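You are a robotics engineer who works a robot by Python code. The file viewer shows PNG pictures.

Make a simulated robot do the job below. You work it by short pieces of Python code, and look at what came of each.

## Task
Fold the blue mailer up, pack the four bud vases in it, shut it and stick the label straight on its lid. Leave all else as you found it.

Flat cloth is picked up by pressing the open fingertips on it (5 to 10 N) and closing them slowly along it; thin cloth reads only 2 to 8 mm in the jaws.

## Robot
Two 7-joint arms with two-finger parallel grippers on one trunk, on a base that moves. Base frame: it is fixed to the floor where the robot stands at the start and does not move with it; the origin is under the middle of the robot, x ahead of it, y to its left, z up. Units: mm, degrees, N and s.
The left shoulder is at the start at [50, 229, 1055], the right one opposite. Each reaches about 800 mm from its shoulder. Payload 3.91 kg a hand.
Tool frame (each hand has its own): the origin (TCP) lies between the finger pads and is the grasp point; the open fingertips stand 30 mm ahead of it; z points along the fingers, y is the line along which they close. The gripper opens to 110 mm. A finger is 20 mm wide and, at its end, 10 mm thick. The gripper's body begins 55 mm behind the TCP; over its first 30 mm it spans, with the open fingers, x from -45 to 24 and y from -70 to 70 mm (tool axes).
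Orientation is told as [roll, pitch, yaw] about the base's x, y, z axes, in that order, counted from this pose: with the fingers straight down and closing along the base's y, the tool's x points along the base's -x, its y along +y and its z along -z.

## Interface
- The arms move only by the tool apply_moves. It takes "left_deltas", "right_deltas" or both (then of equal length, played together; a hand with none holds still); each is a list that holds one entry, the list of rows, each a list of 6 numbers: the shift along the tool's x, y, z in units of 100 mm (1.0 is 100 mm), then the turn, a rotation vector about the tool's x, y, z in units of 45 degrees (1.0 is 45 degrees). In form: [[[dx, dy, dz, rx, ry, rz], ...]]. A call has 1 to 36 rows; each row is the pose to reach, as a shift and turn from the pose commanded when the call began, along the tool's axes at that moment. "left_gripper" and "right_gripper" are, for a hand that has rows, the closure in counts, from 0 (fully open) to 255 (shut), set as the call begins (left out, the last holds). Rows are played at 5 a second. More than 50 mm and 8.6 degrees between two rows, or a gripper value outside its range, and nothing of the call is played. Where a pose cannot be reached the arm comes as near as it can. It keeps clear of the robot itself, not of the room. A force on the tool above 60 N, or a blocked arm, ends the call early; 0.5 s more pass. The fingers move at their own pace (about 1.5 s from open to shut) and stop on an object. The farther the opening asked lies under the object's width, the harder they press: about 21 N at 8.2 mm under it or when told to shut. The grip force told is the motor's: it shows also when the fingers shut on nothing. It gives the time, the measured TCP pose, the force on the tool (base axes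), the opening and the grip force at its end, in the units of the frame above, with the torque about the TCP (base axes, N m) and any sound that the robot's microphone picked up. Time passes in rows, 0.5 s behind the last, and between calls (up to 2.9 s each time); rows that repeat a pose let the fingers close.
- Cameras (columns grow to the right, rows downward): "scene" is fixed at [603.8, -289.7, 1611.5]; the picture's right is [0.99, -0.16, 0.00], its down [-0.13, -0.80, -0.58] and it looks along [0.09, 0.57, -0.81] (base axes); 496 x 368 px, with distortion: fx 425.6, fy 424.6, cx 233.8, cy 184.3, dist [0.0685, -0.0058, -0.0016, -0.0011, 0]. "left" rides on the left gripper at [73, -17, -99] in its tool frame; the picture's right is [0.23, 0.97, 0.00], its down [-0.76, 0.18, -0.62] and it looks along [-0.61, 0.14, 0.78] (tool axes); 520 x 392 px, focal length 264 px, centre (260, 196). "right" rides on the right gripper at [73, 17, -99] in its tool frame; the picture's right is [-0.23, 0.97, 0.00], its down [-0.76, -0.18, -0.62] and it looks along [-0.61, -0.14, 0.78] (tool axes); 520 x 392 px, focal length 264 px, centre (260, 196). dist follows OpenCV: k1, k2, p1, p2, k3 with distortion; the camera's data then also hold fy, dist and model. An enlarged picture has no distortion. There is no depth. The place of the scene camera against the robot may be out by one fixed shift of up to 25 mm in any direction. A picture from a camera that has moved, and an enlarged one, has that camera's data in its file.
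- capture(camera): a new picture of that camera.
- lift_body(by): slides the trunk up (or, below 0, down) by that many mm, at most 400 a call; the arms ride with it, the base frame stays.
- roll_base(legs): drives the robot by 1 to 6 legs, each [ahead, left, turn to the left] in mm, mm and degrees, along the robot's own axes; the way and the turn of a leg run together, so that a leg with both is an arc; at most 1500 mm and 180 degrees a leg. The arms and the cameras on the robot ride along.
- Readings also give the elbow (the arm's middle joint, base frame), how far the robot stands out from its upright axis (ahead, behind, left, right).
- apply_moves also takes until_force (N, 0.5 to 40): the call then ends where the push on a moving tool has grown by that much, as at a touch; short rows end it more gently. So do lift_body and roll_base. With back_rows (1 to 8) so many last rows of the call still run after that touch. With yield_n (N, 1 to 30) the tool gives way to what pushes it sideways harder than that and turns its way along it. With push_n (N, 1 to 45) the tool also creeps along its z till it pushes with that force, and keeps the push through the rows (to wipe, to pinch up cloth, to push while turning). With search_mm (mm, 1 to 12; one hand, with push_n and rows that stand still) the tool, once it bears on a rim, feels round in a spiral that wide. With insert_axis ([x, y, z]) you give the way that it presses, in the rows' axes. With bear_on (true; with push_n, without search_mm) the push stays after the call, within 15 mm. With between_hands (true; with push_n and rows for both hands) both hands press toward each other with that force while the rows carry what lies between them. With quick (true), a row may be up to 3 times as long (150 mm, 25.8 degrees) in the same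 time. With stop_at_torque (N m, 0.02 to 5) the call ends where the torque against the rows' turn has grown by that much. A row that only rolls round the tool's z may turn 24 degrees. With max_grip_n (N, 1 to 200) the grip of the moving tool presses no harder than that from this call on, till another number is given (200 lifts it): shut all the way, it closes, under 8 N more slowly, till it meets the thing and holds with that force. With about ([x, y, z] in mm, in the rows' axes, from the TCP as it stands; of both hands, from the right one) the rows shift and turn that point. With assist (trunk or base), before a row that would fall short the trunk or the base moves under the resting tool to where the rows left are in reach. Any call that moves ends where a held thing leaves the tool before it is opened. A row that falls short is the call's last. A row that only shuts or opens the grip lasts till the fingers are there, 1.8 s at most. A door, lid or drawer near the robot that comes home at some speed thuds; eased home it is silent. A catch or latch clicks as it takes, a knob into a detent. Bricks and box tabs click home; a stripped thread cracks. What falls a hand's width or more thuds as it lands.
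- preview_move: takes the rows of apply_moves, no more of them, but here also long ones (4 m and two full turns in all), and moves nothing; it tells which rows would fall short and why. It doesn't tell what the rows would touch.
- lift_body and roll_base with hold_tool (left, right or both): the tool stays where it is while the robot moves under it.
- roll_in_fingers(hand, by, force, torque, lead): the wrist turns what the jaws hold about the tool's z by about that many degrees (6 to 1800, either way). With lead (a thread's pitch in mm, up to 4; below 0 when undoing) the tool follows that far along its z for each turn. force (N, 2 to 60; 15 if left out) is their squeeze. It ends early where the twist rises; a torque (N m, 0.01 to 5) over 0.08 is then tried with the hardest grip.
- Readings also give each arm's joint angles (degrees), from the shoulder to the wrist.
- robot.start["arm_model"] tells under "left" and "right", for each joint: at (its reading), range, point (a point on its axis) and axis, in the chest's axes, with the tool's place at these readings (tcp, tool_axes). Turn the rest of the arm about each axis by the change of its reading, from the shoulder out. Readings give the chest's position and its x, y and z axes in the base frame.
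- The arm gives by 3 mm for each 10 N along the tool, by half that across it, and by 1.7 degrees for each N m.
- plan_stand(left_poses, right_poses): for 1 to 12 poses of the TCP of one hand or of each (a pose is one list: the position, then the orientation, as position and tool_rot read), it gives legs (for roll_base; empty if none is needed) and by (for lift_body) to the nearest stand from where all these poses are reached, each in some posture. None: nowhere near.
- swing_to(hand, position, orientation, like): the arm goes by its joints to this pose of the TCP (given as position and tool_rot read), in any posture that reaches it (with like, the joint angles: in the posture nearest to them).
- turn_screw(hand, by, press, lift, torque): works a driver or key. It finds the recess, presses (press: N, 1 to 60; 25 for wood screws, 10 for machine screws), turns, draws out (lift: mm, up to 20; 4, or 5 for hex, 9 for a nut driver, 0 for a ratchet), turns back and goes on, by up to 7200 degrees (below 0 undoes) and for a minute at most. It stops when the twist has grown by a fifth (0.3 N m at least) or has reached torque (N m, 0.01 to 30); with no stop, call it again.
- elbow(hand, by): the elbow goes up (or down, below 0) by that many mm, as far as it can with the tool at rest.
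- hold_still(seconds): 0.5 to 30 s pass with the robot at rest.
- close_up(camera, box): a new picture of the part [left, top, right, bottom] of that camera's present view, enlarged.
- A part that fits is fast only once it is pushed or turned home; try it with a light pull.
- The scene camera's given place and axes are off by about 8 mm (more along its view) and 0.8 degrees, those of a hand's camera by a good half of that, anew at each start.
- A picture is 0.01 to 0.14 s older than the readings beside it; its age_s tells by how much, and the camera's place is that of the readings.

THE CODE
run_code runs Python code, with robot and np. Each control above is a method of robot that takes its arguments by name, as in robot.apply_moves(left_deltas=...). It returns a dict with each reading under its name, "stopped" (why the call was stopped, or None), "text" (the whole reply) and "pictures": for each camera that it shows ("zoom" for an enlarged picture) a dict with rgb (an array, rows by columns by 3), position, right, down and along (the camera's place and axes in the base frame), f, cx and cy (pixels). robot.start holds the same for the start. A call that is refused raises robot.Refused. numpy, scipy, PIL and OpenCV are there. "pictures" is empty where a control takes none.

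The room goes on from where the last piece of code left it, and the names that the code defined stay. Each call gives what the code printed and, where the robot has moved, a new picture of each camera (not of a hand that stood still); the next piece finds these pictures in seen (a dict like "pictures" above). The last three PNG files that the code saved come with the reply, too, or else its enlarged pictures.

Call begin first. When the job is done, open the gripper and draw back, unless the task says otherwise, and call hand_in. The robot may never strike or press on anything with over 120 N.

Request:
begin()

```text
The code runs in /workdir/runs/start0.
clock: 0.0
left_position: [319.2, 480.0, 948.9]
left_tool_rot: [-0.1, 0.0, -0.1]
left_force: [-0.1, 0.3, -1.0]
left_ft_torque: [-0.02, 0.01, 0.01]
left_opening: 110.0
left_grasp_force: 0.0
left_joint angles: [27.6, 109.6, -25.5, 111.3, 107.4, -86.9, 12.0]
left_elbow: [23.8, 523.3, 1150.1]
right_position: [479.6, 8.4, 921.2]
right_tool_rot: [0.0, 0.1, 0.0]
right_force: [-1.3, -1.4, -0.1]
right_ft_torque: [-0.01, 0.02, -0.02]
right_opening: 110.1
right_grasp_force: 0.1
right_joint angles: [85.5, 8.6, -73.1, 79.5, -97.6, 105.0, -110.8]
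right_elbow: [358.6, -257.7, 1036.6]
trunk travel left (down, up): [-275.0, 228.0]
robot x, y, heading: [-0.9, 1.5, -0.4]
stands out: [526.0, 295.0, 587.0, 323.0]
chest position: [-0.3, 1.1, 1055.6]
chest axes: [[1.0, 0.0, 0.0], [0.0, 1.0, 0.0], [0.0, 0.0, 1.0]]
at 0 s; pictures: scene, right, left
```

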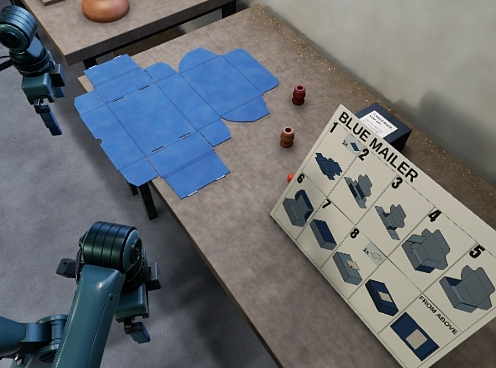

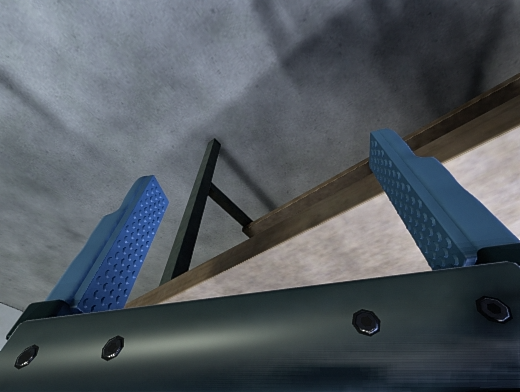

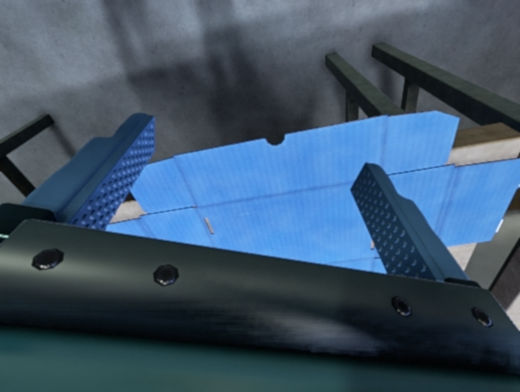

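```python
import numpy as np, cv2
from PIL import Image
print(robot.start.keys())
for k,v in robot.start.items():
    if k not in ('pictures','text'): print(k, v)
def sv(p,name,scale=1):
    im=Image.fromarray(p['rgb'].astype(np.uint8))
    if scale!=1: im=im.resize((int(im.width*scale),int(im.height*scale)),Image.LANCZOS)
    im.save(name)
r=robot.close_up(camera='scene',box=[270,100,496,368]); p=r['pictures']['zoom']; print({k:v for k,v in p.items() if k!='rgb'}, p['rgb'].shape); sv(p,'a.png',1.5)
r=robot.close_up(camera='scene',box=[60,30,300,210]); p=r['pictures']['zoom']; sv(p,'b.png',1.5)
r=robot.close_up(camera='scene',box=[260,70,420,190]); p=r['pictures']['zoom']; sv(p,'c.png',1.5)
```

```text
dict_keys(['stopped', 'text', 'clock', 'left_position', 'left_tool_rot', 'left_force', 'left_ft_torque', 'left_opening', 'left_grasp_force', 'left_joint angles', 'left_elbow', 'right_position', 'right_tool_rot', 'right_force', 'right_ft_torque', 'right_opening', 'right_grasp_force', 'right_joint angles', 'right_elbow', 'trunk travel left (down, up)', 'robot x, y, heading', 'stands out', 'chest position', 'chest axes', 'pictures', 'arm_model'])
stopped None
clock 0.0
left_position [319.2, 480.0, 948.9]
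left_tool_rot [-0.1, 0.0, -0.1]
left_force [-0.1, 0.3, -1.0]
left_ft_torque [-0.02, 0.01, 0.01]
left_opening 110.0
left_grasp_force 0.0
left_joint angles [27.6, 109.6, -25.5, 111.3, 107.4, -86.9, 12.0]
left_elbow [23.8, 523.3, 1150.1]
right_position [479.6, 8.4, 921.2]
right_tool_rot [0.0, 0.1, 0.0]
right_force [-1.3, -1.4, -0.1]
right_ft_torque [-0.01, 0.02, -0.02]
right_opening 110.1
right_grasp_force 0.1
right_joint angles [85.5, 8.6, -73.1, 79.5, -97.6, 105.0, -110.8]
right_elbow [358.6, -257.7, 1036.6]
trunk travel left (down, up) [-275.0, 228.0]
robot x, y, heading [-0.9, 1.5, -0.4]
stands out [526.0, 295.0, 587.0, 323.0]
chest position [-0.3, 1.1, 1055.6]
chest axes [[1.0, 0.0, 0.0], [0.0, 1.0, 0.0], [0.0, 0.0, 1.0]]
arm_model {'left': {'at': [27.56, 109.58, -25.53, 111.28, 107.37, -86.88, 11.97], 'range': [[-66.0, 170.0], [-23.0, 147.0], [-147.0, 147.0], [2.0, 144.0], [-164.0, 164.0], [-115.0, 115.0], [-172.0, 172.0]], 'point': [[50.0, 164.6, 0.0], [50.0, 229.0, 0.0], [35.6, 316.6, 27.6], [21.7, 524.0, 93.3], [119.7, 522.7, 94.0], [319.0, 480.4, 83.0], [319.0, 480.3, 28.0]], 'axis': [[0.0, -1.0, 0.0], [0.8865, 0.0, 0.4627], [0.1551, -0.9422, -0.2971], [0.0114, 0.3025, -0.9531], [-0.9768, 0.2073, 0.0541], [-0.2076, -0.9782, 0.0004], [-0.0003, 0.0004, 1.0]], 'slides': [False, False, False, False, False, False, False], 'tcp': [319.0, 480.3, -107.0], 'tool_axes': [[-1.0, 0.0002, -0.0003], [0.0002, 1.0, -0.0004], [0.0003, -0.0004, -1.0]]}, 'right': {'at': [85.46, 8.64, -73.14, 79.49, -97.58, 105.01, -110.8], 'range': [[-66.0, 170.0], [-23.0, 147.0], [-147.0, 147.0], [2.0, 144.0], [-164.0, 164.0], [-115.0, 115.0], [-172.0, 172.0]], 'point': [[50.0, -164.6, 0.0], [50.0, -229.0, 0.0], [141.7, -243.0, -7.3], [358.8, -256.6, -18.7], [410.6, -176.4, 3.6], [480.6, 7.8, 56.4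], [480.6, 7.8, 1.4]], 'axis': [[0.0, -1.0, 0.0], [-0.0791, 0.0, -0.9969], [0.9856, -0.1502, -0.0782], [0.0323, -0.2868, 0.9575], [0.3431, 0.9029, 0.2589], [-0.9348, 0.3552, 0.0001], [-0.0001, -0.0001, -1.0]], 'slides': [False, False, False, False, False, False, False], 'tcp': [480.5, 7.8, -133.6], 'tool_axes': [[-1.0, 0.0002, 0.0001], [0.0002, 1.0, -0.0001], [-0.0001, -0.0001, -1.0]]}}
{'position': array([ 603.8, -289.7, 1611.5]), 'right': array([ 0.9867, -0.1623,  0.    ]), 'down': array([-0.1322, -0.8039, -0.5799]), 'along': array([ 0.0941,  0.5722, -0.8147]), 'f': 589.3, 'cx': 138.0, 'cy': 116.4, 'age_s': 0.026} (369, 496, 3)
at 0 s; pictures: a.png, b.png, c.png
```

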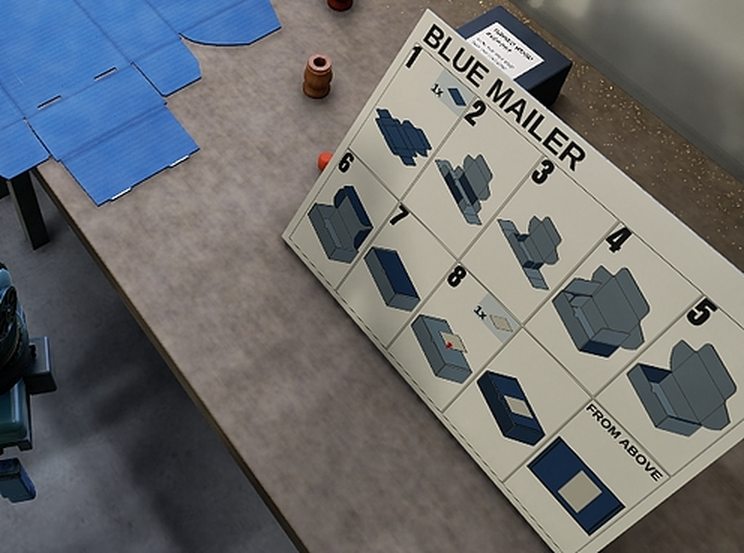

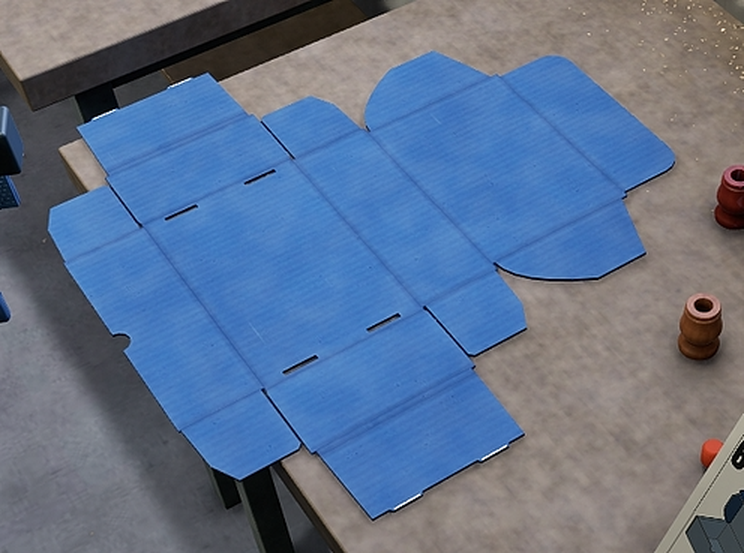

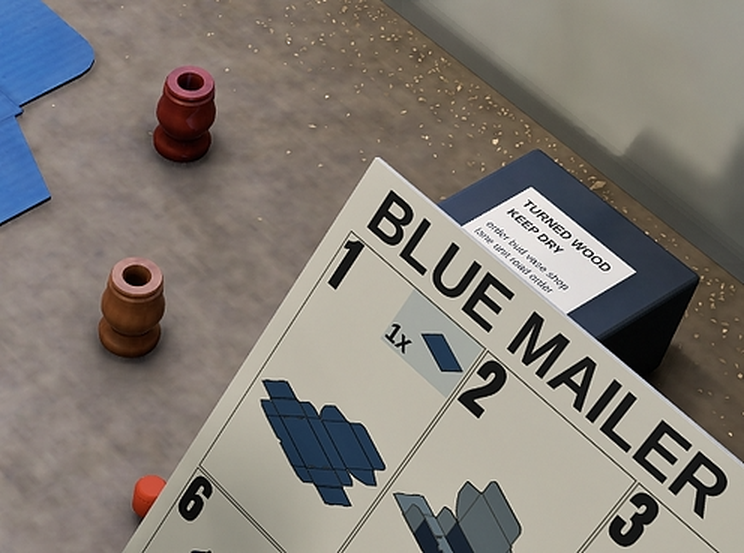

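```python
def cu(cam,box):
    r=robot.close_up(camera=cam,box=box); return r['pictures']['zoom']
ims=[]
boxes=[[300,135,380,195],[335,160,415,220],[365,190,445,250],[395,215,475,275],[420,245,496,320],[275,180,355,240],[300,205,380,265],[325,235,405,295],[350,265,430,325],[375,305,455,365]]
for b in boxes:
    p=cu('scene',b); ims.append(p['rgb'])
print([i.shape for i in ims])
def grid(ims,n,name):
    h=max(i.shape[0] for i in ims); w=max(i.shape[1] for i in ims)
    rows=(len(ims)+n-1)//n
    out=np.zeros((rows*h,n*w,3),np.uint8)
    for k,i in enumerate(ims):
        out[(k//n)*h:(k//n)*h+i.shape[0],(k%n)*w:(k%n)*w+i.shape[1]]=i
    Image.fromarray(out).save(name)
grid(ims[:4],2,'a.png');grid(ims[4:8],2,'b.png');grid(ims[8:],2,'c.png')
```

```text
[(369, 496, 3), (369, 496, 3), (369, 496, 3), (369, 496, 3), (369, 496, 3), (369, 496, 3), (369, 496, 3), (369, 496, 3), (369, 496, 3), (369, 496, 3)]
at 0 s; pictures: a.png, b.png, c.png
```

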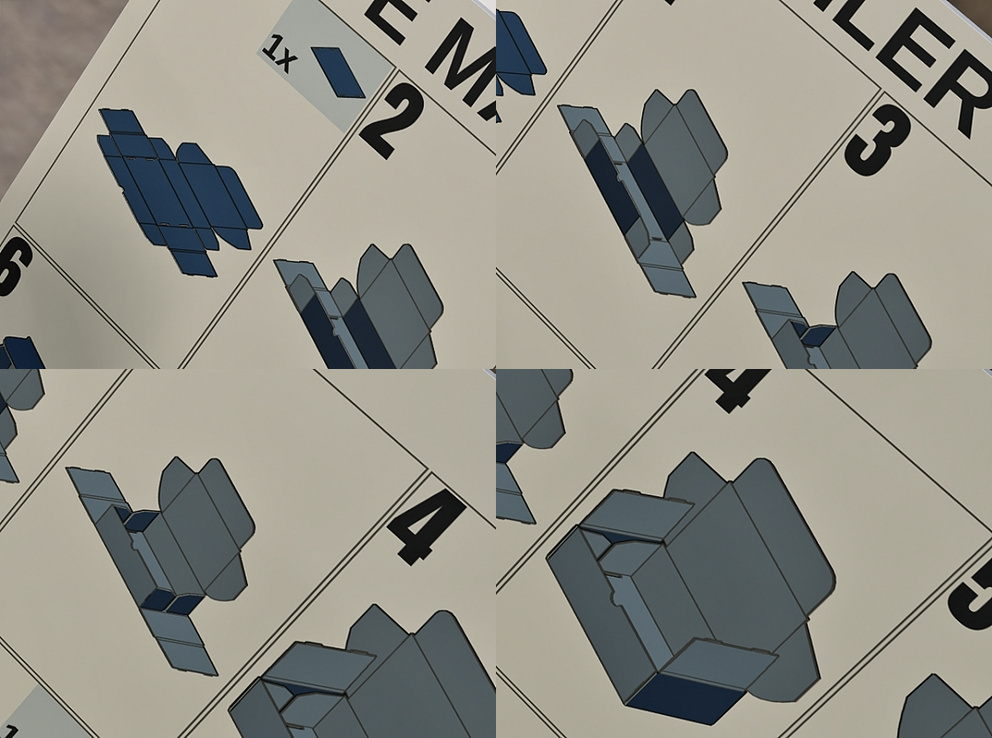

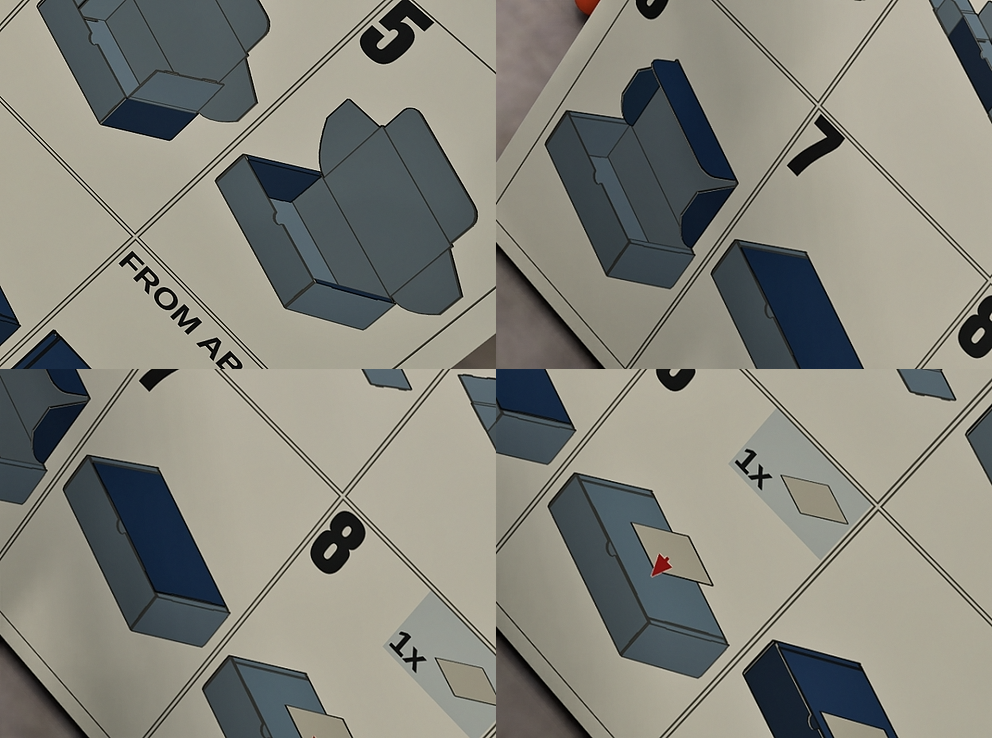

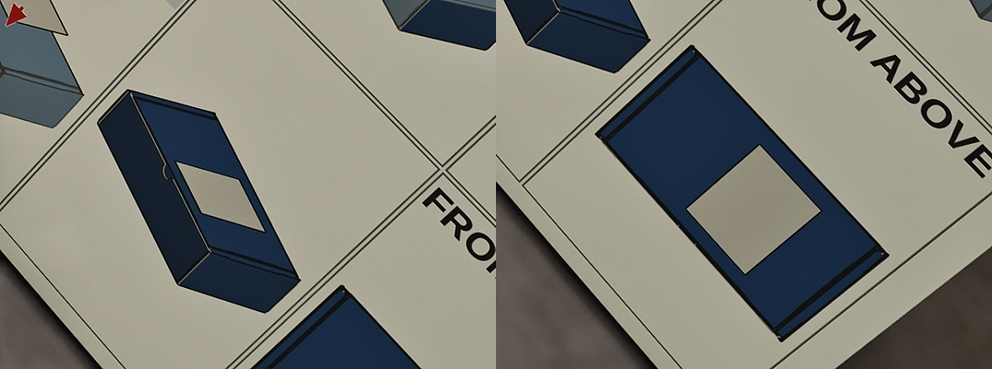

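```python
from scipy.spatial.transform import Rotation as Rot
for k,p in robot.start['pictures'].items(): print(k,{a:b for a,b in p.items() if a!='rgb'})
def ray(p,u,v):
    if 'dist' in p and p['dist'] is not None:
        K=np.array([[p['f'],0,p['cx']],[0,p.get('fy',p['f']),p['cy']],[0,0,1]])
        x,y=cv2.undistortPoints(np.array([[[u,v]]],float),K,np.array(p['dist'],float))[0,0]
    else:
        x=(u-p['cx'])/p['f']; y=(v-p['cy'])/p['f']
    d=np.array(p['along'])+x*np.array(p['right'])+y*np.array(p['down'])
    return np.array(p['position'],float), d/np.linalg.norm(d)
def onz(p,u,v,z):
    o,d=ray(p,u,v); return o+d*(z-o[2])/d[2]
def proj(p,P):
    P=np.asarray(P,float); q=P-np.array(p['position'])
    zc=q@np.array(p['along']); x=q@np.array(p['right'])/zc; y=q@np.array(p['down'])/zc
    if 'dist' in p and p['dist'] is not None:
        k1,k2,p1,p2,k3=p['dist']; r2=x*x+y*y; f=1+k1*r2+k2*r2*r2+k3*r2**3
        x,y=x*f+2*p1*x*y+p2*(r2+2*x*x), y*f+p1*(r2+2*y*y)+2*p2*x*y
    u=p['cx']+p['f']*x; v=p['cy']+p.get('fy',p['f'])*y
    u=np.where(zc>1,u,-1e4); v=np.where(zc>1,v,-1e4)
    return np.stack([u,v],-1)
def tri(obs):
    A=np.zeros((3,3));b=np.zeros(3);rs=[]
    for p,u,v in obs:
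        o,d=ray(p,u,v);M=np.eye(3)-np.outer(d,d);A+=M;b+=M@o;rs.append((o,M))
    X=np.linalg.solve(A,b); return X,[round(float(np.linalg.norm(M@(X-o))),1) for o,M in rs]
S=robot.start['pictures']
sv(S['left'],'a.png',2); sv(S['scene'],'b.png',2)
```

```text
scene {'position': array([ 603.8, -289.7, 1611.5]), 'right': array([ 0.9867, -0.1623,  0.    ]), 'down': array([-0.1322, -0.8039, -0.5799]), 'along': array([ 0.0941,  0.5722, -0.8147]), 'f': 425.6, 'cx': 233.8, 'cy': 184.3, 'fy': 424.6, 'dist': array([ 0.0685, -0.0058, -0.0016, -0.0011,  0.    ]), 'model': 'radial', 'age_s': 0.026}
right {'position': array([ 408.4,   24.6, 1019.4]), 'right': array([ 2.270e-01,  9.739e-01, -1.000e-04]), 'down': array([ 0.7613, -0.1774,  0.6235]), 'along': array([ 0.6073, -0.1417, -0.7817]), 'f': 264.4, 'cx': 260.0, 'cy': 196.0, 'age_s': 0.03}
left {'position': array([ 245.2,  463.4, 1045.7]), 'right': array([-0.2274,  0.9738,  0.0014]), 'down': array([0.7618, 0.177 , 0.6232]), 'along': array([ 0.6066,  0.1429, -0.7821]), 'f': 264.4, 'cx': 260.0, 'cy': 196.0, 'age_s': 0.037}
at 0 s; pictures: a.png, b.png
```

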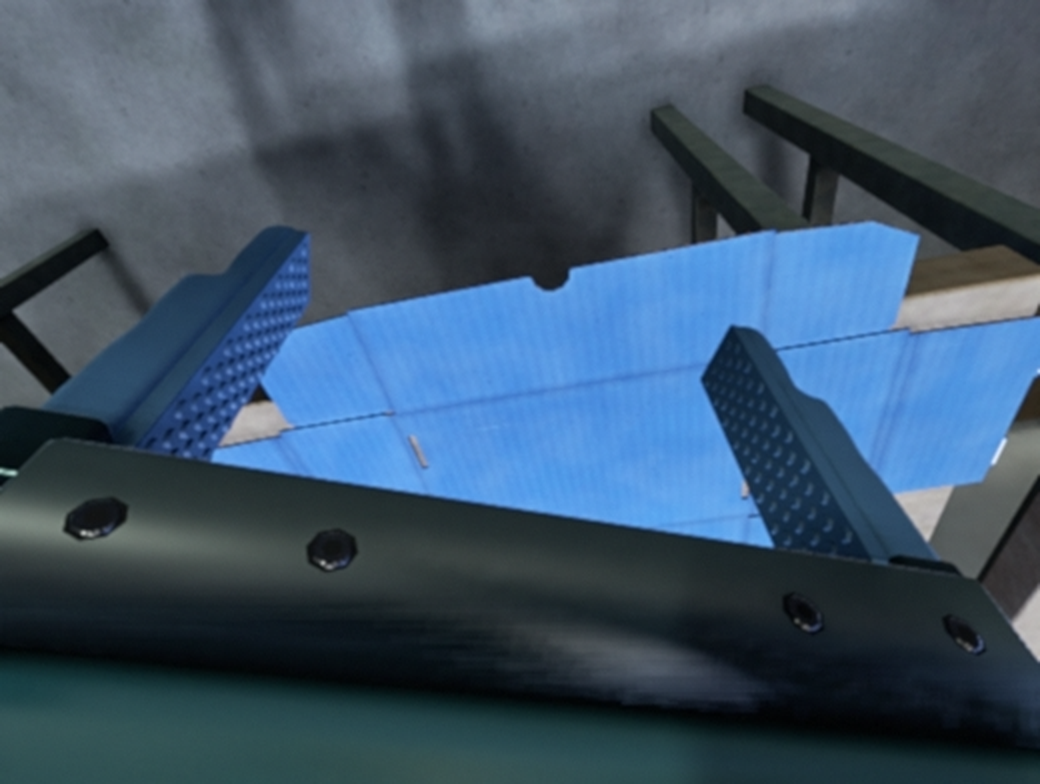

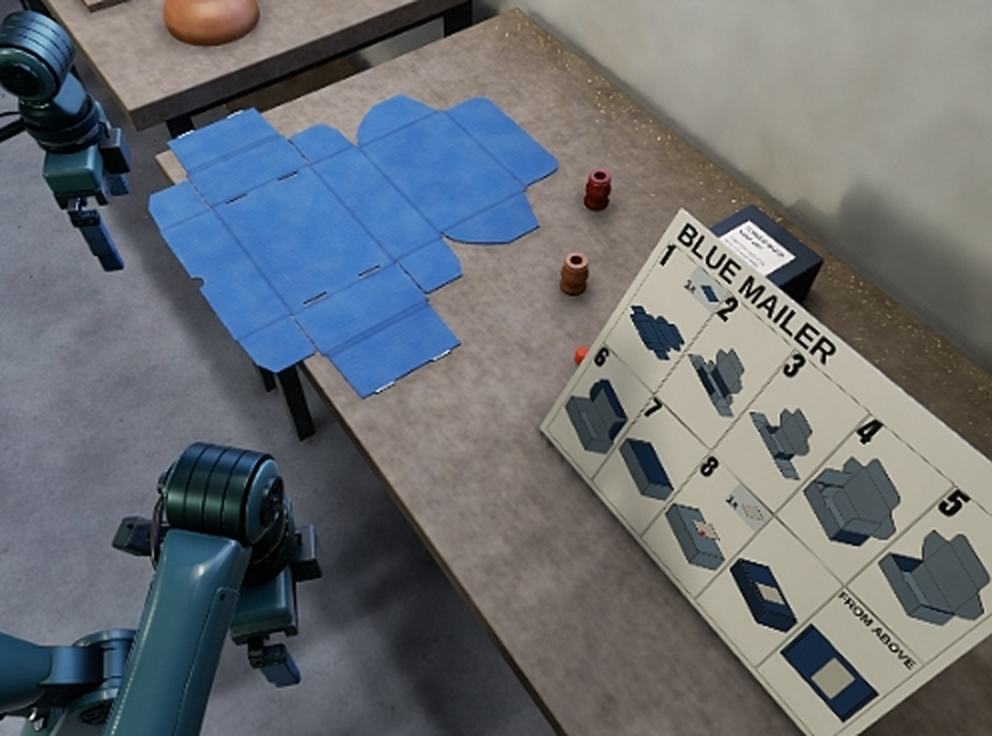

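```python
sc=S['scene'];lf=S['left']
for a,b in [((201,282),(550,290)),((316,297),(418,452)),((242,343),(347,313)),((293,315),(393,412)),((150,203),(872,222))]:
    print(tri([(sc,a[0]/2,a[1]/2),(lf,b[0]/2,b[1]/2)]))
def ortho(p,z,x0,x1,y0,y1,res=1.0,T=None,gridstep=50):
    # picture: up = +x, left = +y ; T maps local->base (4x4)
    xs=np.arange(x1,x0,-res); ys=np.arange(y1,y0,-res)
    X,Y=np.meshgrid(xs,ys,indexing='ij'); P=np.stack([X,Y,np.full_like(X,z)],-1).astype(float)
    if T is not None: P=P@T[:3,:3].T+T[:3,3]
    uv=proj(p,P).astype(np.float32)
    im=cv2.remap(np.ascontiguousarray(p['rgb']).astype(np.uint8),uv[...,0],uv[...,1],cv2.INTER_CUBIC)
    if gridstep:
        for x in np.arange(np.ceil(x0/gridstep)*gridstep,x1,gridstep):
            r=int(round((x1-x)/res)); cv2.putText(im,str(int(x)),(0,r+4),0,0.4,(255,255,0),1)
            for y in np.arange(np.ceil(y0/gridstep)*gridstep,y1,gridstep):
                c=int(round((y1-y)/res)); cv2.drawMarker(im,(c,r),(255,255,0),cv2.MARKER_CROSS,5,1)
        for y in np.arange(np.ceil(y0/gridstep)*gridstep,y1,gridstep):
            c=int(round((y1-y)/res)); cv2.putText(im,str(int(y)),(c-12,12),0,0.4,(255,255,0),1)
    return im
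Image.fromarray(ortho(sc,760,200.,1400.,-300.,1100.,1.4,gridstep=100)).save('a.png')
```

```text
(array([382.44504126, 511.24267306, 757.90952541]), [6.2, 6.2])
(array([528.71780787, 451.13603254, 767.74472283]), [4.0, 4.0])
(array([431.04035678, 396.11873191, 757.00097786]), [1.2, 1.2])
(array([497.90573385, 429.54907634, 763.12085799]), [4.1, 4.1])
(array([306.14915335, 679.98045958, 749.66306795]), [4.4, 4.4])
at 0 s; pictures: a.png
```

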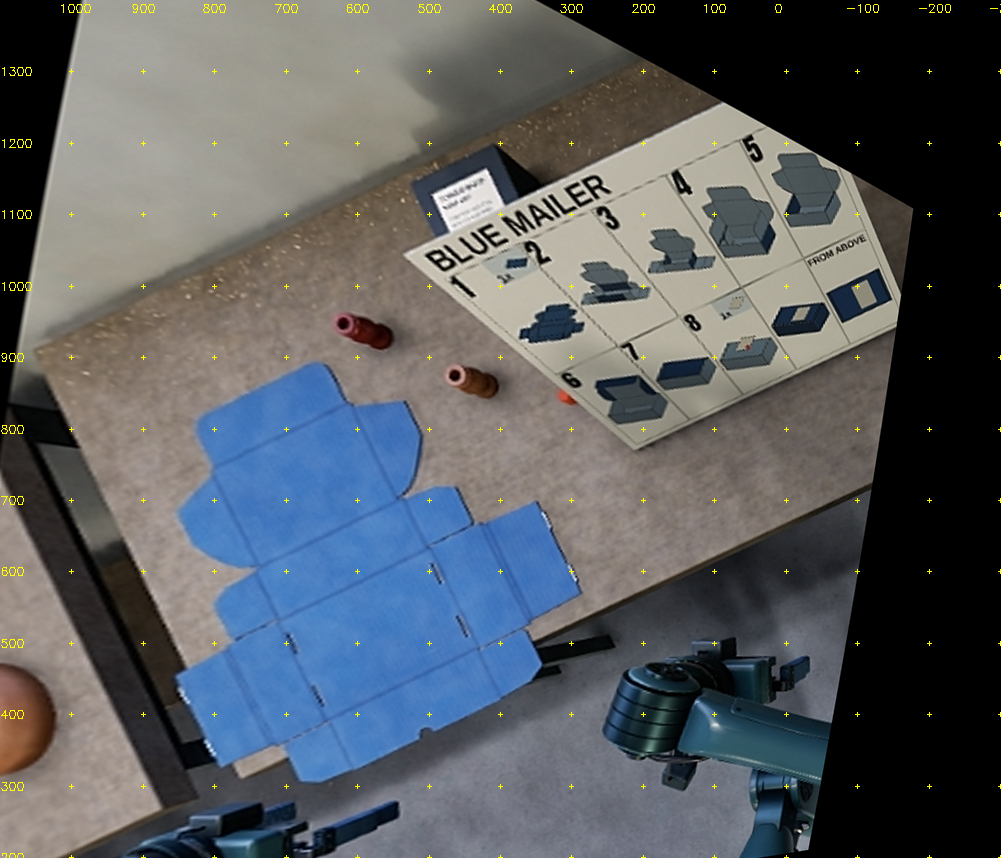

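```python
import time
R0=np.diag([-1.,1.,-1.])
def rpy2R(r): return Rot.from_euler('xyz',r,degrees=True).as_matrix()@R0
def R2rpy(R): return Rot.from_matrix(R@R0.T).as_euler('xyz',degrees=True)
ST={'last':robot.start}
def upd(r):
    if 'left_position' in r: ST['last']=r
    return r
def pose(h):
    r=ST['last']; return np.array(r[h+'_position'],float), rpy2R(r[h+'_tool_rot'])
def show(r=None,hands=('left','right')):
    r=r or ST['last']
    print('t',r['clock'],'stopped',r['stopped'])
    for h in hands: print(' ',h,r[h+'_position'],r[h+'_tool_rot'],'F',r[h+'_force'],'open',r[h+'_opening'],'g',r[h+'_grasp_force'],'J',r[h+'_joint angles'])
def slerp(Ra,Rb,t):
    return Ra@Rot.from_rotvec(Rot.from_matrix(Ra.T@Rb).as_rotvec()*t).as_matrix()
def angd(Ra,Rb): return np.degrees(np.linalg.norm(Rot.from_matrix(Ra.T@Rb).as_rotvec()))
def rowof(c,t):
    return list(c[1].T@(t[0]-c[0])/100)+list(np.degrees(Rot.from_matrix(c[1].T@t[1]).as_rotvec())/45)
def interp(paths,step,astep):
    hs=list(paths); n=len(paths[hs[0]]); out={h:[] for h in hs}; cur={h:pose(h) for h in hs}
    for i in range(n):
        k=1
        for h in hs:
            t=paths[h][i]; k=max(k,int(np.ceil(np.linalg.norm(t[0]-cur[h][0])/step)),int(np.ceil(angd(cur[h][1],t[1])/astep)))
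        for h in hs:
            t=paths[h][i]
            for j in range(1,k+1): out[h].append((cur[h][0]+(t[0]-cur[h][0])*j/k, slerp(cur[h][1],t[1],j/k)))
            cur[h]=t
    return out
def moveB(left=None,right=None,step=30,astep=7,lg=None,rg=None,hold=0,**kw):
    paths={}
    if left is not None: paths['left']=[(np.array(a,float),b) for a,b in left]
    if right is not None: paths['right']=[(np.array(a,float),b) for a,b in right]
    rows=interp(paths,step,astep)
    for h in rows: rows[h]+= [rows[h][-1]]*hold
    n=len(next(iter(rows.values()))); cur={h:pose(h) for h in rows}
    for i in range(0,n,36):
        a=dict(kw)
        for h in rows:
            a[h+'_deltas']=[[ [float(x) for x in rowof(cur[h],t)] for t in rows[h][i:i+36]]]
            cur[h]=rows[h][i:i+36][-1]
        if lg is not None: a['left_gripper']=int(lg)
        if rg is not None: a['right_gripper']=int(rg)
        r=upd(robot.apply_moves(**a))
        if r['stopped']: break
    return r
r=moveB(left=[([330,330,1100],rpy2R([0,-25,0]))],right=[([450,-20,1100],rpy2R([0,-25,0]))])
print(r['text'])
```

```text
clock: 2.1
left_position: [330.2, 330.5, 1098.5]
left_tool_rot: [0.1, -24.9, 0.1]
left_force: [-0.4, -0.8, 0.7]
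left_ft_torque: [0.0, 0.02, -0.02]
left_opening: 110.0
left_grasp_force: 0.0
left_joint angles: [22.5, 119.5, 12.1, 126.4, 119.0, -79.9, 37.7]
left_elbow: [9.9, 497.4, 1204.2]
right_position: [450.9, -20.5, 1100.3]
right_tool_rot: [0.0, -25.1, 0.0]
right_force: [0.0, 0.2, 0.3]
right_ft_torque: [0.01, 0.0, 0.01]
right_opening: 110.1
right_grasp_force: 0.0
right_joint angles: [115.4, 17.7, -79.5, 95.5, -88.7, 100.5, -102.0]
right_elbow: [320.4, -305.4, 1187.2]
left joints allow a turn about the tool's z of: [210.0, -150.0]
right joints allow a turn about the tool's z of: [270.0, -70.0]
trunk travel left (down, up): [-275.0, 228.0]
robot x, y, heading: [-0.9, 1.5, -0.4]
stands out: [473.0, 295.0, 572.0, 364.0]
chest position: [0.0, 1.3, 1056.1]
chest axes: [[1.0, 0.0, -0.0004], [0.0, 1.0, -0.0002], [0.0004, 0.0002, 1.0]]
at 2 s; pictures: scene, right, left
```

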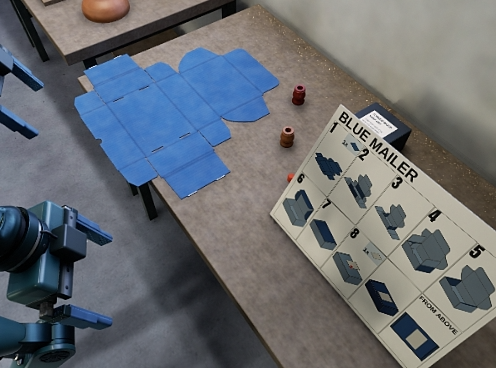

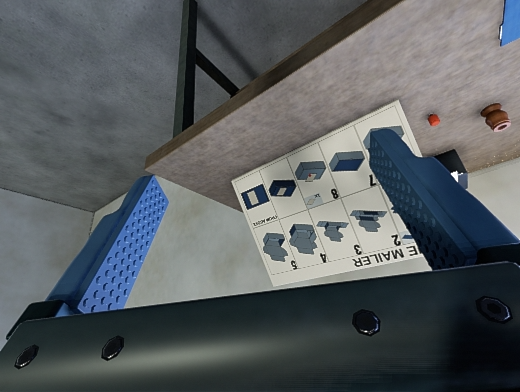

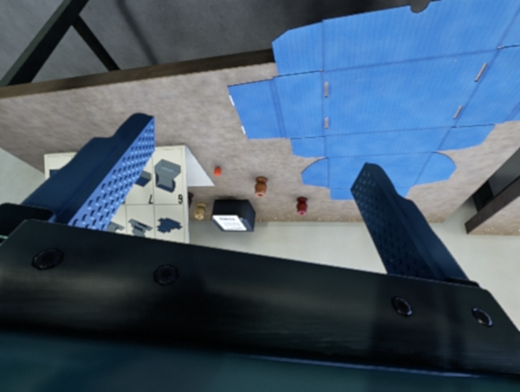

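```python
p=cu('left',[170,140,320,253]); Image.fromarray(p['rgb'][::-1,::-1].copy()).resize((1040,784),Image.LANCZOS).save('a.png')
p=cu('right',[220,90,450,300]); Image.fromarray(p['rgb'][::-1,::-1].copy()).resize((1040,784),Image.LANCZOS).save('b.png')
```

```text
at 2 s; pictures: a.png, b.png
```

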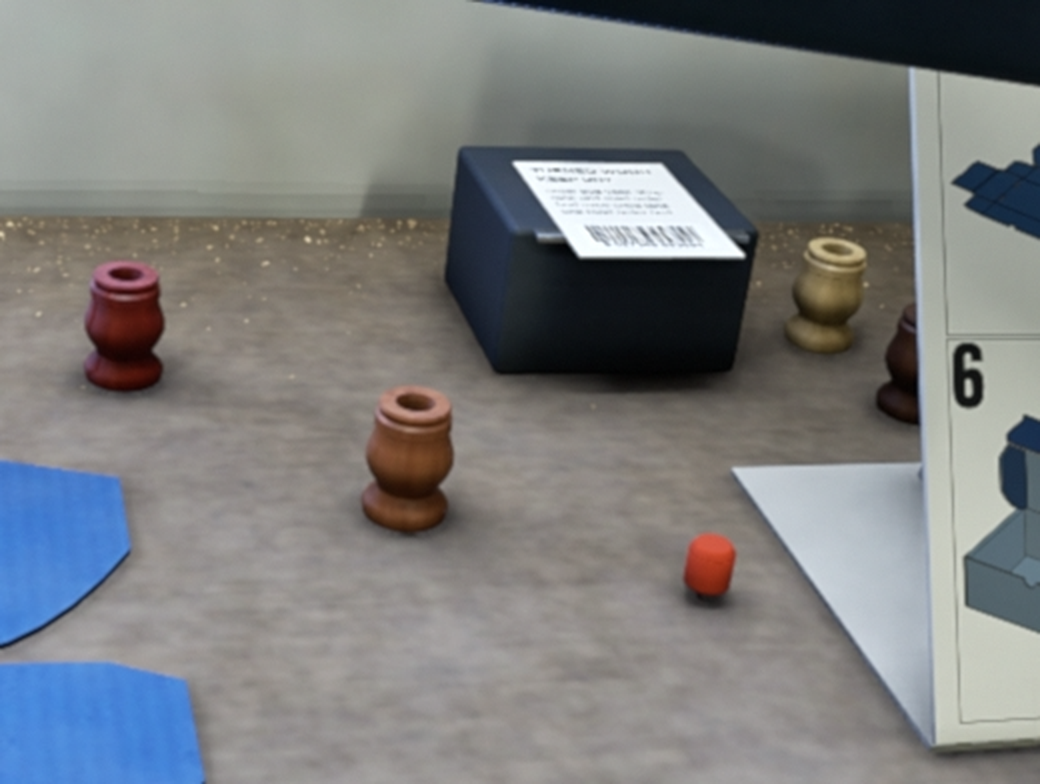

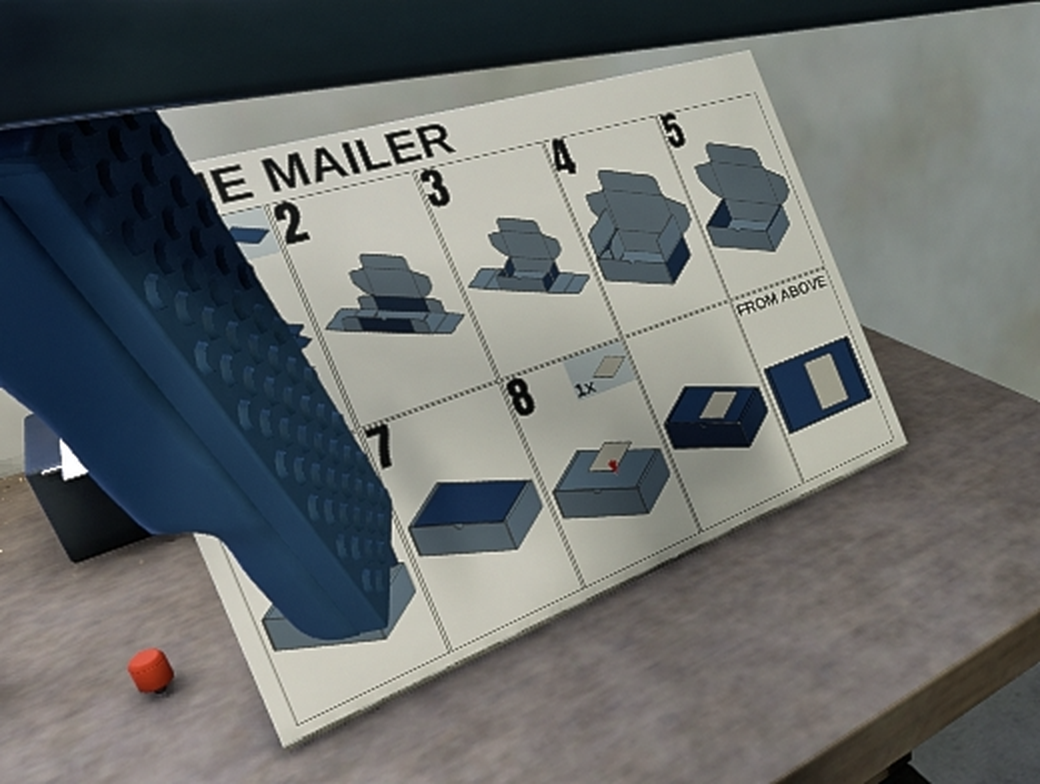

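```python
r=upd(robot.roll_base(legs=[[0,0,25.2]])); print(r['text'])
```

```text
clock: 3.6
left_position: [157.1, 439.7, 1098.7]
left_tool_rot: [-0.1, -24.9, 25.3]
left_force: [0.9, -0.7, 0.1]
left_ft_torque: [-0.01, -0.02, -0.01]
left_opening: 110.0
left_grasp_force: 0.0
left_joint angles: [22.7, 119.3, 12.0, 126.4, 119.0, -79.9, 37.6]
left_elbow: [-201.6, 451.3, 1207.5]
right_position: [418.0, 174.8, 1101.0]
right_tool_rot: [-0.1, -25.1, 25.4]
right_force: [-0.9, 0.0, -0.6]
right_ft_torque: [-0.01, -0.01, 0.0]
right_opening: 110.1
right_grasp_force: 0.1
right_joint angles: [115.4, 17.7, -79.5, 95.4, -88.7, 100.6, -102.1]
right_elbow: [421.2, -138.9, 1186.2]
trunk travel left (down, up): [-276.0, 227.0]
robot x, y, heading: [0.9, -0.7, 25.3]
stands out: [473.0, 295.0, 572.0, 363.0]
chest position: [-0.6, 1.4, 1056.1]
chest axes: [[0.9043, 0.427, 0.0002], [-0.427, 0.9043, -0.0005], [-0.0004, 0.0003, 1.0]]
at 4 s; pictures: scene, right, left
```

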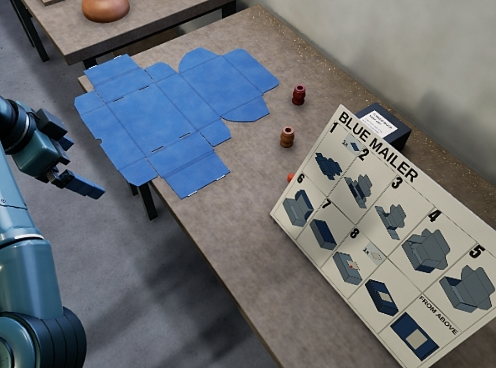

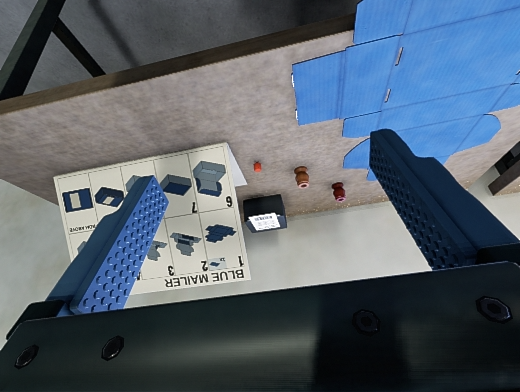

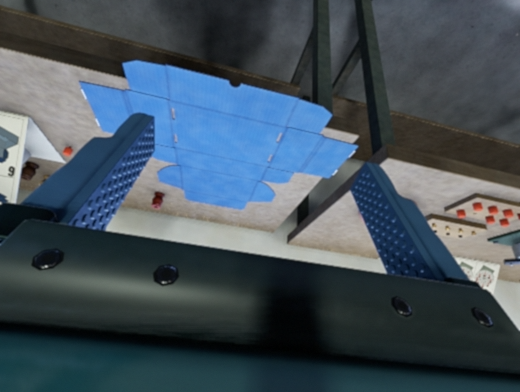

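```python
PIC={'a':dict(seen)}
r=upd(robot.roll_base(legs=[[0,303,0],[150,0,0]])); print(r['text'])
```

```text
clock: 8.1
left_position: [163.5, 776.5, 1098.5]
left_tool_rot: [0.0, -24.9, 25.4]
left_force: [0.4, 0.2, -1.4]
left_ft_torque: [0.01, 0.0, 0.02]
left_opening: 110.0
left_grasp_force: 0.0
left_joint angles: [22.6, 119.4, 12.1, 126.4, 119.1, -79.9, 37.7]
left_elbow: [-201.2, 789.0, 1206.4]
right_position: [422.7, 510.8, 1100.4]
right_tool_rot: [-0.1, -25.1, 25.1]
right_force: [0.6, -0.3, -0.3]
right_ft_torque: [0.0, 0.03, 0.02]
right_opening: 110.1
right_grasp_force: 0.1
right_joint angles: [115.4, 17.7, -79.4, 95.5, -88.7, 100.6, -102.1]
right_elbow: [423.5, 199.9, 1190.3]
trunk travel left (down, up): [-276.0, 227.0]
robot x, y, heading: [5.2, 336.0, 25.6]
stands out: [473.0, 295.0, 572.0, 364.0]
chest position: [5.0, 336.6, 1057.0]
chest axes: [[0.9044, 0.4266, -0.0004], [-0.4266, 0.9044, 0.0], [0.0004, 0.0002, 1.0]]
at 8 s; pictures: scene, right, left
```

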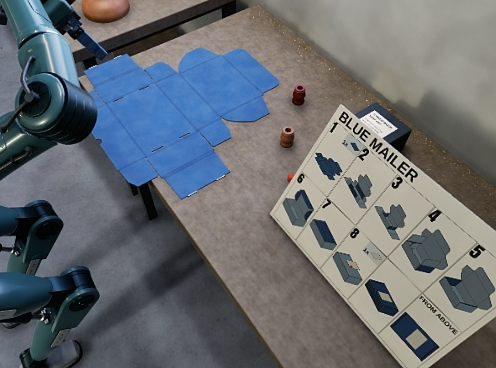

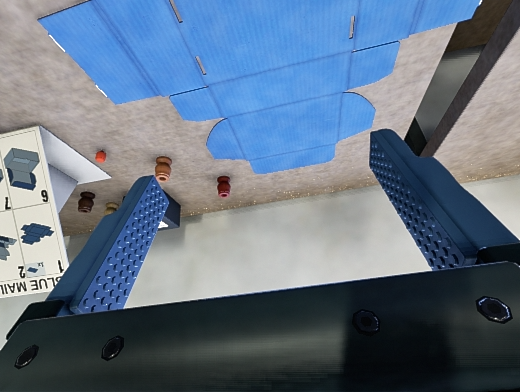

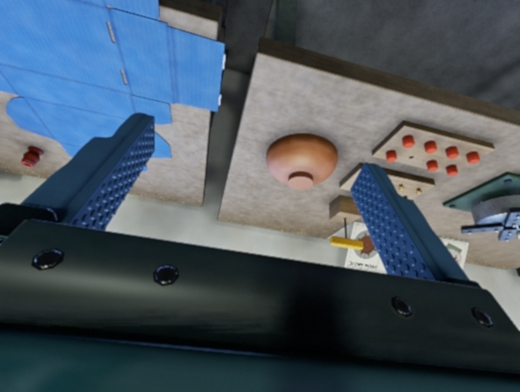

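```python
PIC['b']=dict(seen)
def mkT(x,y,z,deg):
    T=np.eye(4); T[:3,:3]=Rot.from_euler('z',deg,degrees=True).as_matrix(); T[:3,3]=[x,y,z]; return T
W=mkT(520,575,760,25.0)
def w2b(p,T=None):
    T=W if T is None else T; return np.asarray(p,float)@T[:3,:3].T+T[:3,3]
def b2w(p,T=None):
    T=W if T is None else T; return (np.asarray(p,float)-T[:3,3])@T[:3,:3]
def PW(p,R,T=None):
    T=W if T is None else T
    if np.shape(R)==(3,): R=rpy2R(R)
    return (w2b(p,T),T[:3,:3]@R)
def poseW(h,T=None):
    T=W if T is None else T; p,R=pose(h); return b2w(p,T),T[:3,:3].T@R
def showW(hands=('left','right'),T=None):
    T=W if T is None else T
    r=ST['last']; print('t',r['clock'],'stopped',r['stopped'])
    for h in hands:
        p,R=poseW(h,T); print(' ',h,p.round(1),R2rpy(R).round(1),'F',(np.array(r[h+'_force'])@T[:3,:3]).round(1),'open',r[h+'_opening'],'g',r[h+'_grasp_force'],'J',np.round(r[h+'_joint angles']).astype(int).tolist(),'elb',b2w(r[h+'_elbow'],T).round(0))
def mv(left=None,right=None,T=None,**kw):
    f=lambda l: None if l is None else [PW(a,b,T) for a,b in l]
    return moveB(f(left),f(right),**kw)
showW()
r=mv(left=[([-170,130,260],[0,8,0])],right=[([-170,-130,260],[0,8,0])],hold=2); showW()
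```

```text
t 8.1 stopped None
  left [-237.9  333.3  338.5] [  0.  -24.9   0.4] F [ 0.4  0.  -1.4] open 110.0 g 0.0 J [23, 119, 12, 126, 119, -80, 38] elb [-563.  499.  446.]
  right [-115.3  -17.1  340.4] [ -0.1 -25.1   0.1] F [ 0.4 -0.5 -0.3] open 110.1 g 0.1 J [115, 18, -79, 96, -89, 101, -102] elb [-246. -299.  430.]
t 10.6 stopped None
  left [-172.   132.1  260.6] [-0.1  7.9  0.1] F [-0.4  0.2  0.3] open 110.0 g 0.1 J [-52, 147, 69, 102, 128, -90, 61] elb [-306.  389.  458.]
  right [-169.7 -128.9  261.8] [0.1 8.3 0.3] F [ 0.   0.1 -0.5] open 110.1 g 0.1 J [109, 37, -86, 102, -64, 104, -110] elb [-272. -394.  382.]
at 11 s; pictures: scene, right, left
```

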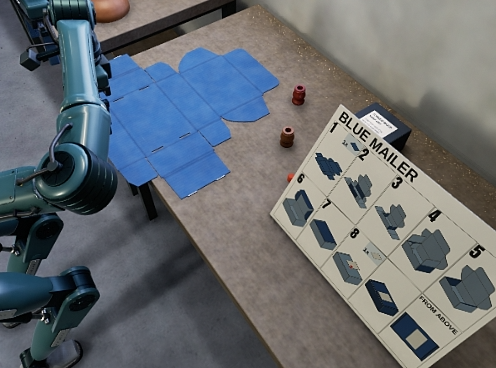

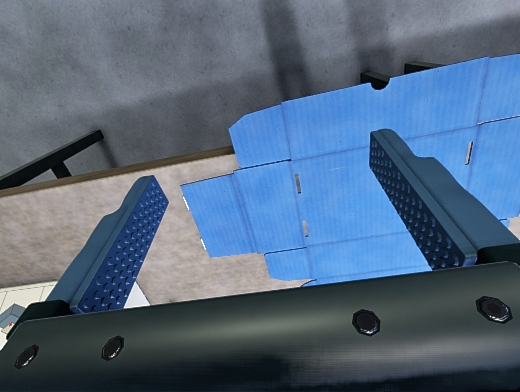

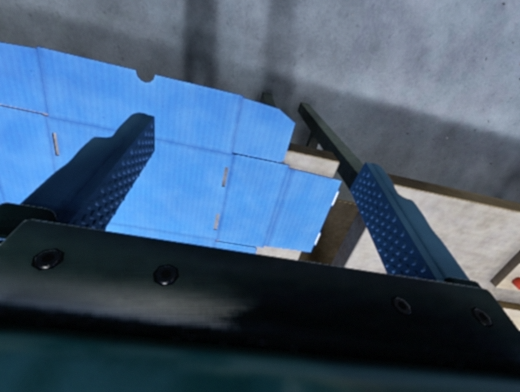

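```python
r=upd(robot.elbow(hand='left',by=-130)); showW()
def hires(cam,k=2,box=None):
    Wd,Hd=(496,368) if cam=='scene' else (520,392)
    if box is None: box=[0,0,Wd,Hd]
    tw,th=Wd/k,Hd/k
    nx=max(1,int(np.ceil((box[2]-box[0])/(tw*0.96)))); ny=max(1,int(np.ceil((box[3]-box[1])/(th*0.96))))
    x0s=np.linspace(box[0],max(box[0],box[2]-tw),nx); y0s=np.linspace(box[1],max(box[1],box[3]-th),ny)
    tiles=[]
    for y in y0s:
        for x in x0s:
            x=min(x,Wd-tw); y=min(y,Hd-th)
            tiles.append(cu(cam,[int(x),int(y),int(x+tw),int(y+th)]))
    f=tiles[0]['f']; ext=[]
    for t in tiles:
        h,w=t['rgb'].shape[:2]; ext.append([-t['cx']/t['f'],-t['cy']/t['f'],(w-1-t['cx'])/t['f'],(h-1-t['cy'])/t['f']])
    ext=np.array(ext); cx=-ext[:,0].min()*f; cy=-ext[:,1].min()*f
    w=int(ext[:,2].max()*f+cx)+1; h=int(ext[:,3].max()*f+cy)+1
    out=np.zeros((h,w,3),np.uint8)
    for t in tiles:
        s=f/t['f']; M=np.array([[s,0,cx-s*t['cx']],[0,s,cy-s*t['cy']]])
        im=cv2.warpAffine(np.ascontiguousarray(t['rgb']).astype(np.uint8),M,(w,h),flags=cv2.INTER_LINEAR,borderMode=cv2.BORDER_REPLICATE)
        m=cv2.warpAffine(np.ones(t['rgb'].shape[:2],np.uint8),M,(w,h),flags=cv2.INTER_NEAREST)>0
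        out[m]=im[m]
    p={a:b for a,b in tiles[0].items()}; p.update(rgb=out,f=f,cx=cx,cy=cy,cam=cam,tiles=[(t['f'],t['cx'],t['cy']) for t in tiles])
    if cam!='scene': p['tool']=pose(cam)
    return p
t0=time.time()
HL1=hires('left',3,[0,0,520,290]); HR1=hires('right',3,[0,0,520,290]); print(time.time()-t0, HL1['rgb'].shape, HL1['tiles'][:3])
print({k:v for k,v in HL1.items() if k not in('rgb','tiles')}); print({k:v for k,v in seen['left'].items() if k!='rgb'})
Image.fromarray(ortho(HL1,3,-200.,200.,-320.,320.,0.6,T=W)).save('a.png')
Image.fromarray(ortho(HR1,3,-200.,200.,-320.,320.,0.6,T=W)).save('b.png')
```

```text
t 11.7 stopped None
  left [-171.5  130.6  260.6] [-0.1  7.9  0.1] F [0.  0.3 0.1] open 110.0 g 0.1 J [-66, 144, 88, 102, 119, -101, 68] elb [-280.  398.  402.]
  right [-169.6 -128.9  262. ] [0.1 8.3 0.3] F [ 1.1 -0.1 -0.4] open 110.1 g 0.0 J [109, 37, -86, 102, -64, 104, -110] elb [-272. -394.  382.]
13.653177976608276 (871, 1562, 3) [(794.7, 781.5, 589.1), (794.7, 435.8, 589.1), (794.7, 87.2, 589.1)]
{'position': array([ 262.2,  580.9, 1127. ]), 'right': array([-0.6166,  0.7866,  0.0302]), 'down': array([0.6859, 0.518 , 0.5111]), 'along': array([ 0.3865,  0.3359, -0.859 ]), 'f': 794.7, 'cx': np.float64(781.5), 'cy': np.float64(589.1), 'age_s': 0.019, 'cam': 'left', 'tool': (array([ 309.4,  620.9, 1020.6]), array([[-0.89697447, -0.42441601, -0.12372494],
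       [-0.42017354,  0.90546566, -0.05988432],
       [ 0.13744455, -0.00172876, -0.99050795]]))}
{'position': array([ 262.7,  581.9, 1127.3]), 'right': array([-0.6168,  0.7866,  0.0304]), 'down': array([0.6859, 0.5182, 0.5108]), 'along': array([ 0.386 ,  0.3359, -0.8592]), 'f': 264.4, 'cx': 260.0, 'cy': 196.0, 'age_s': 0.042}
at 12 s; pictures: scene, a.png, b.png
```

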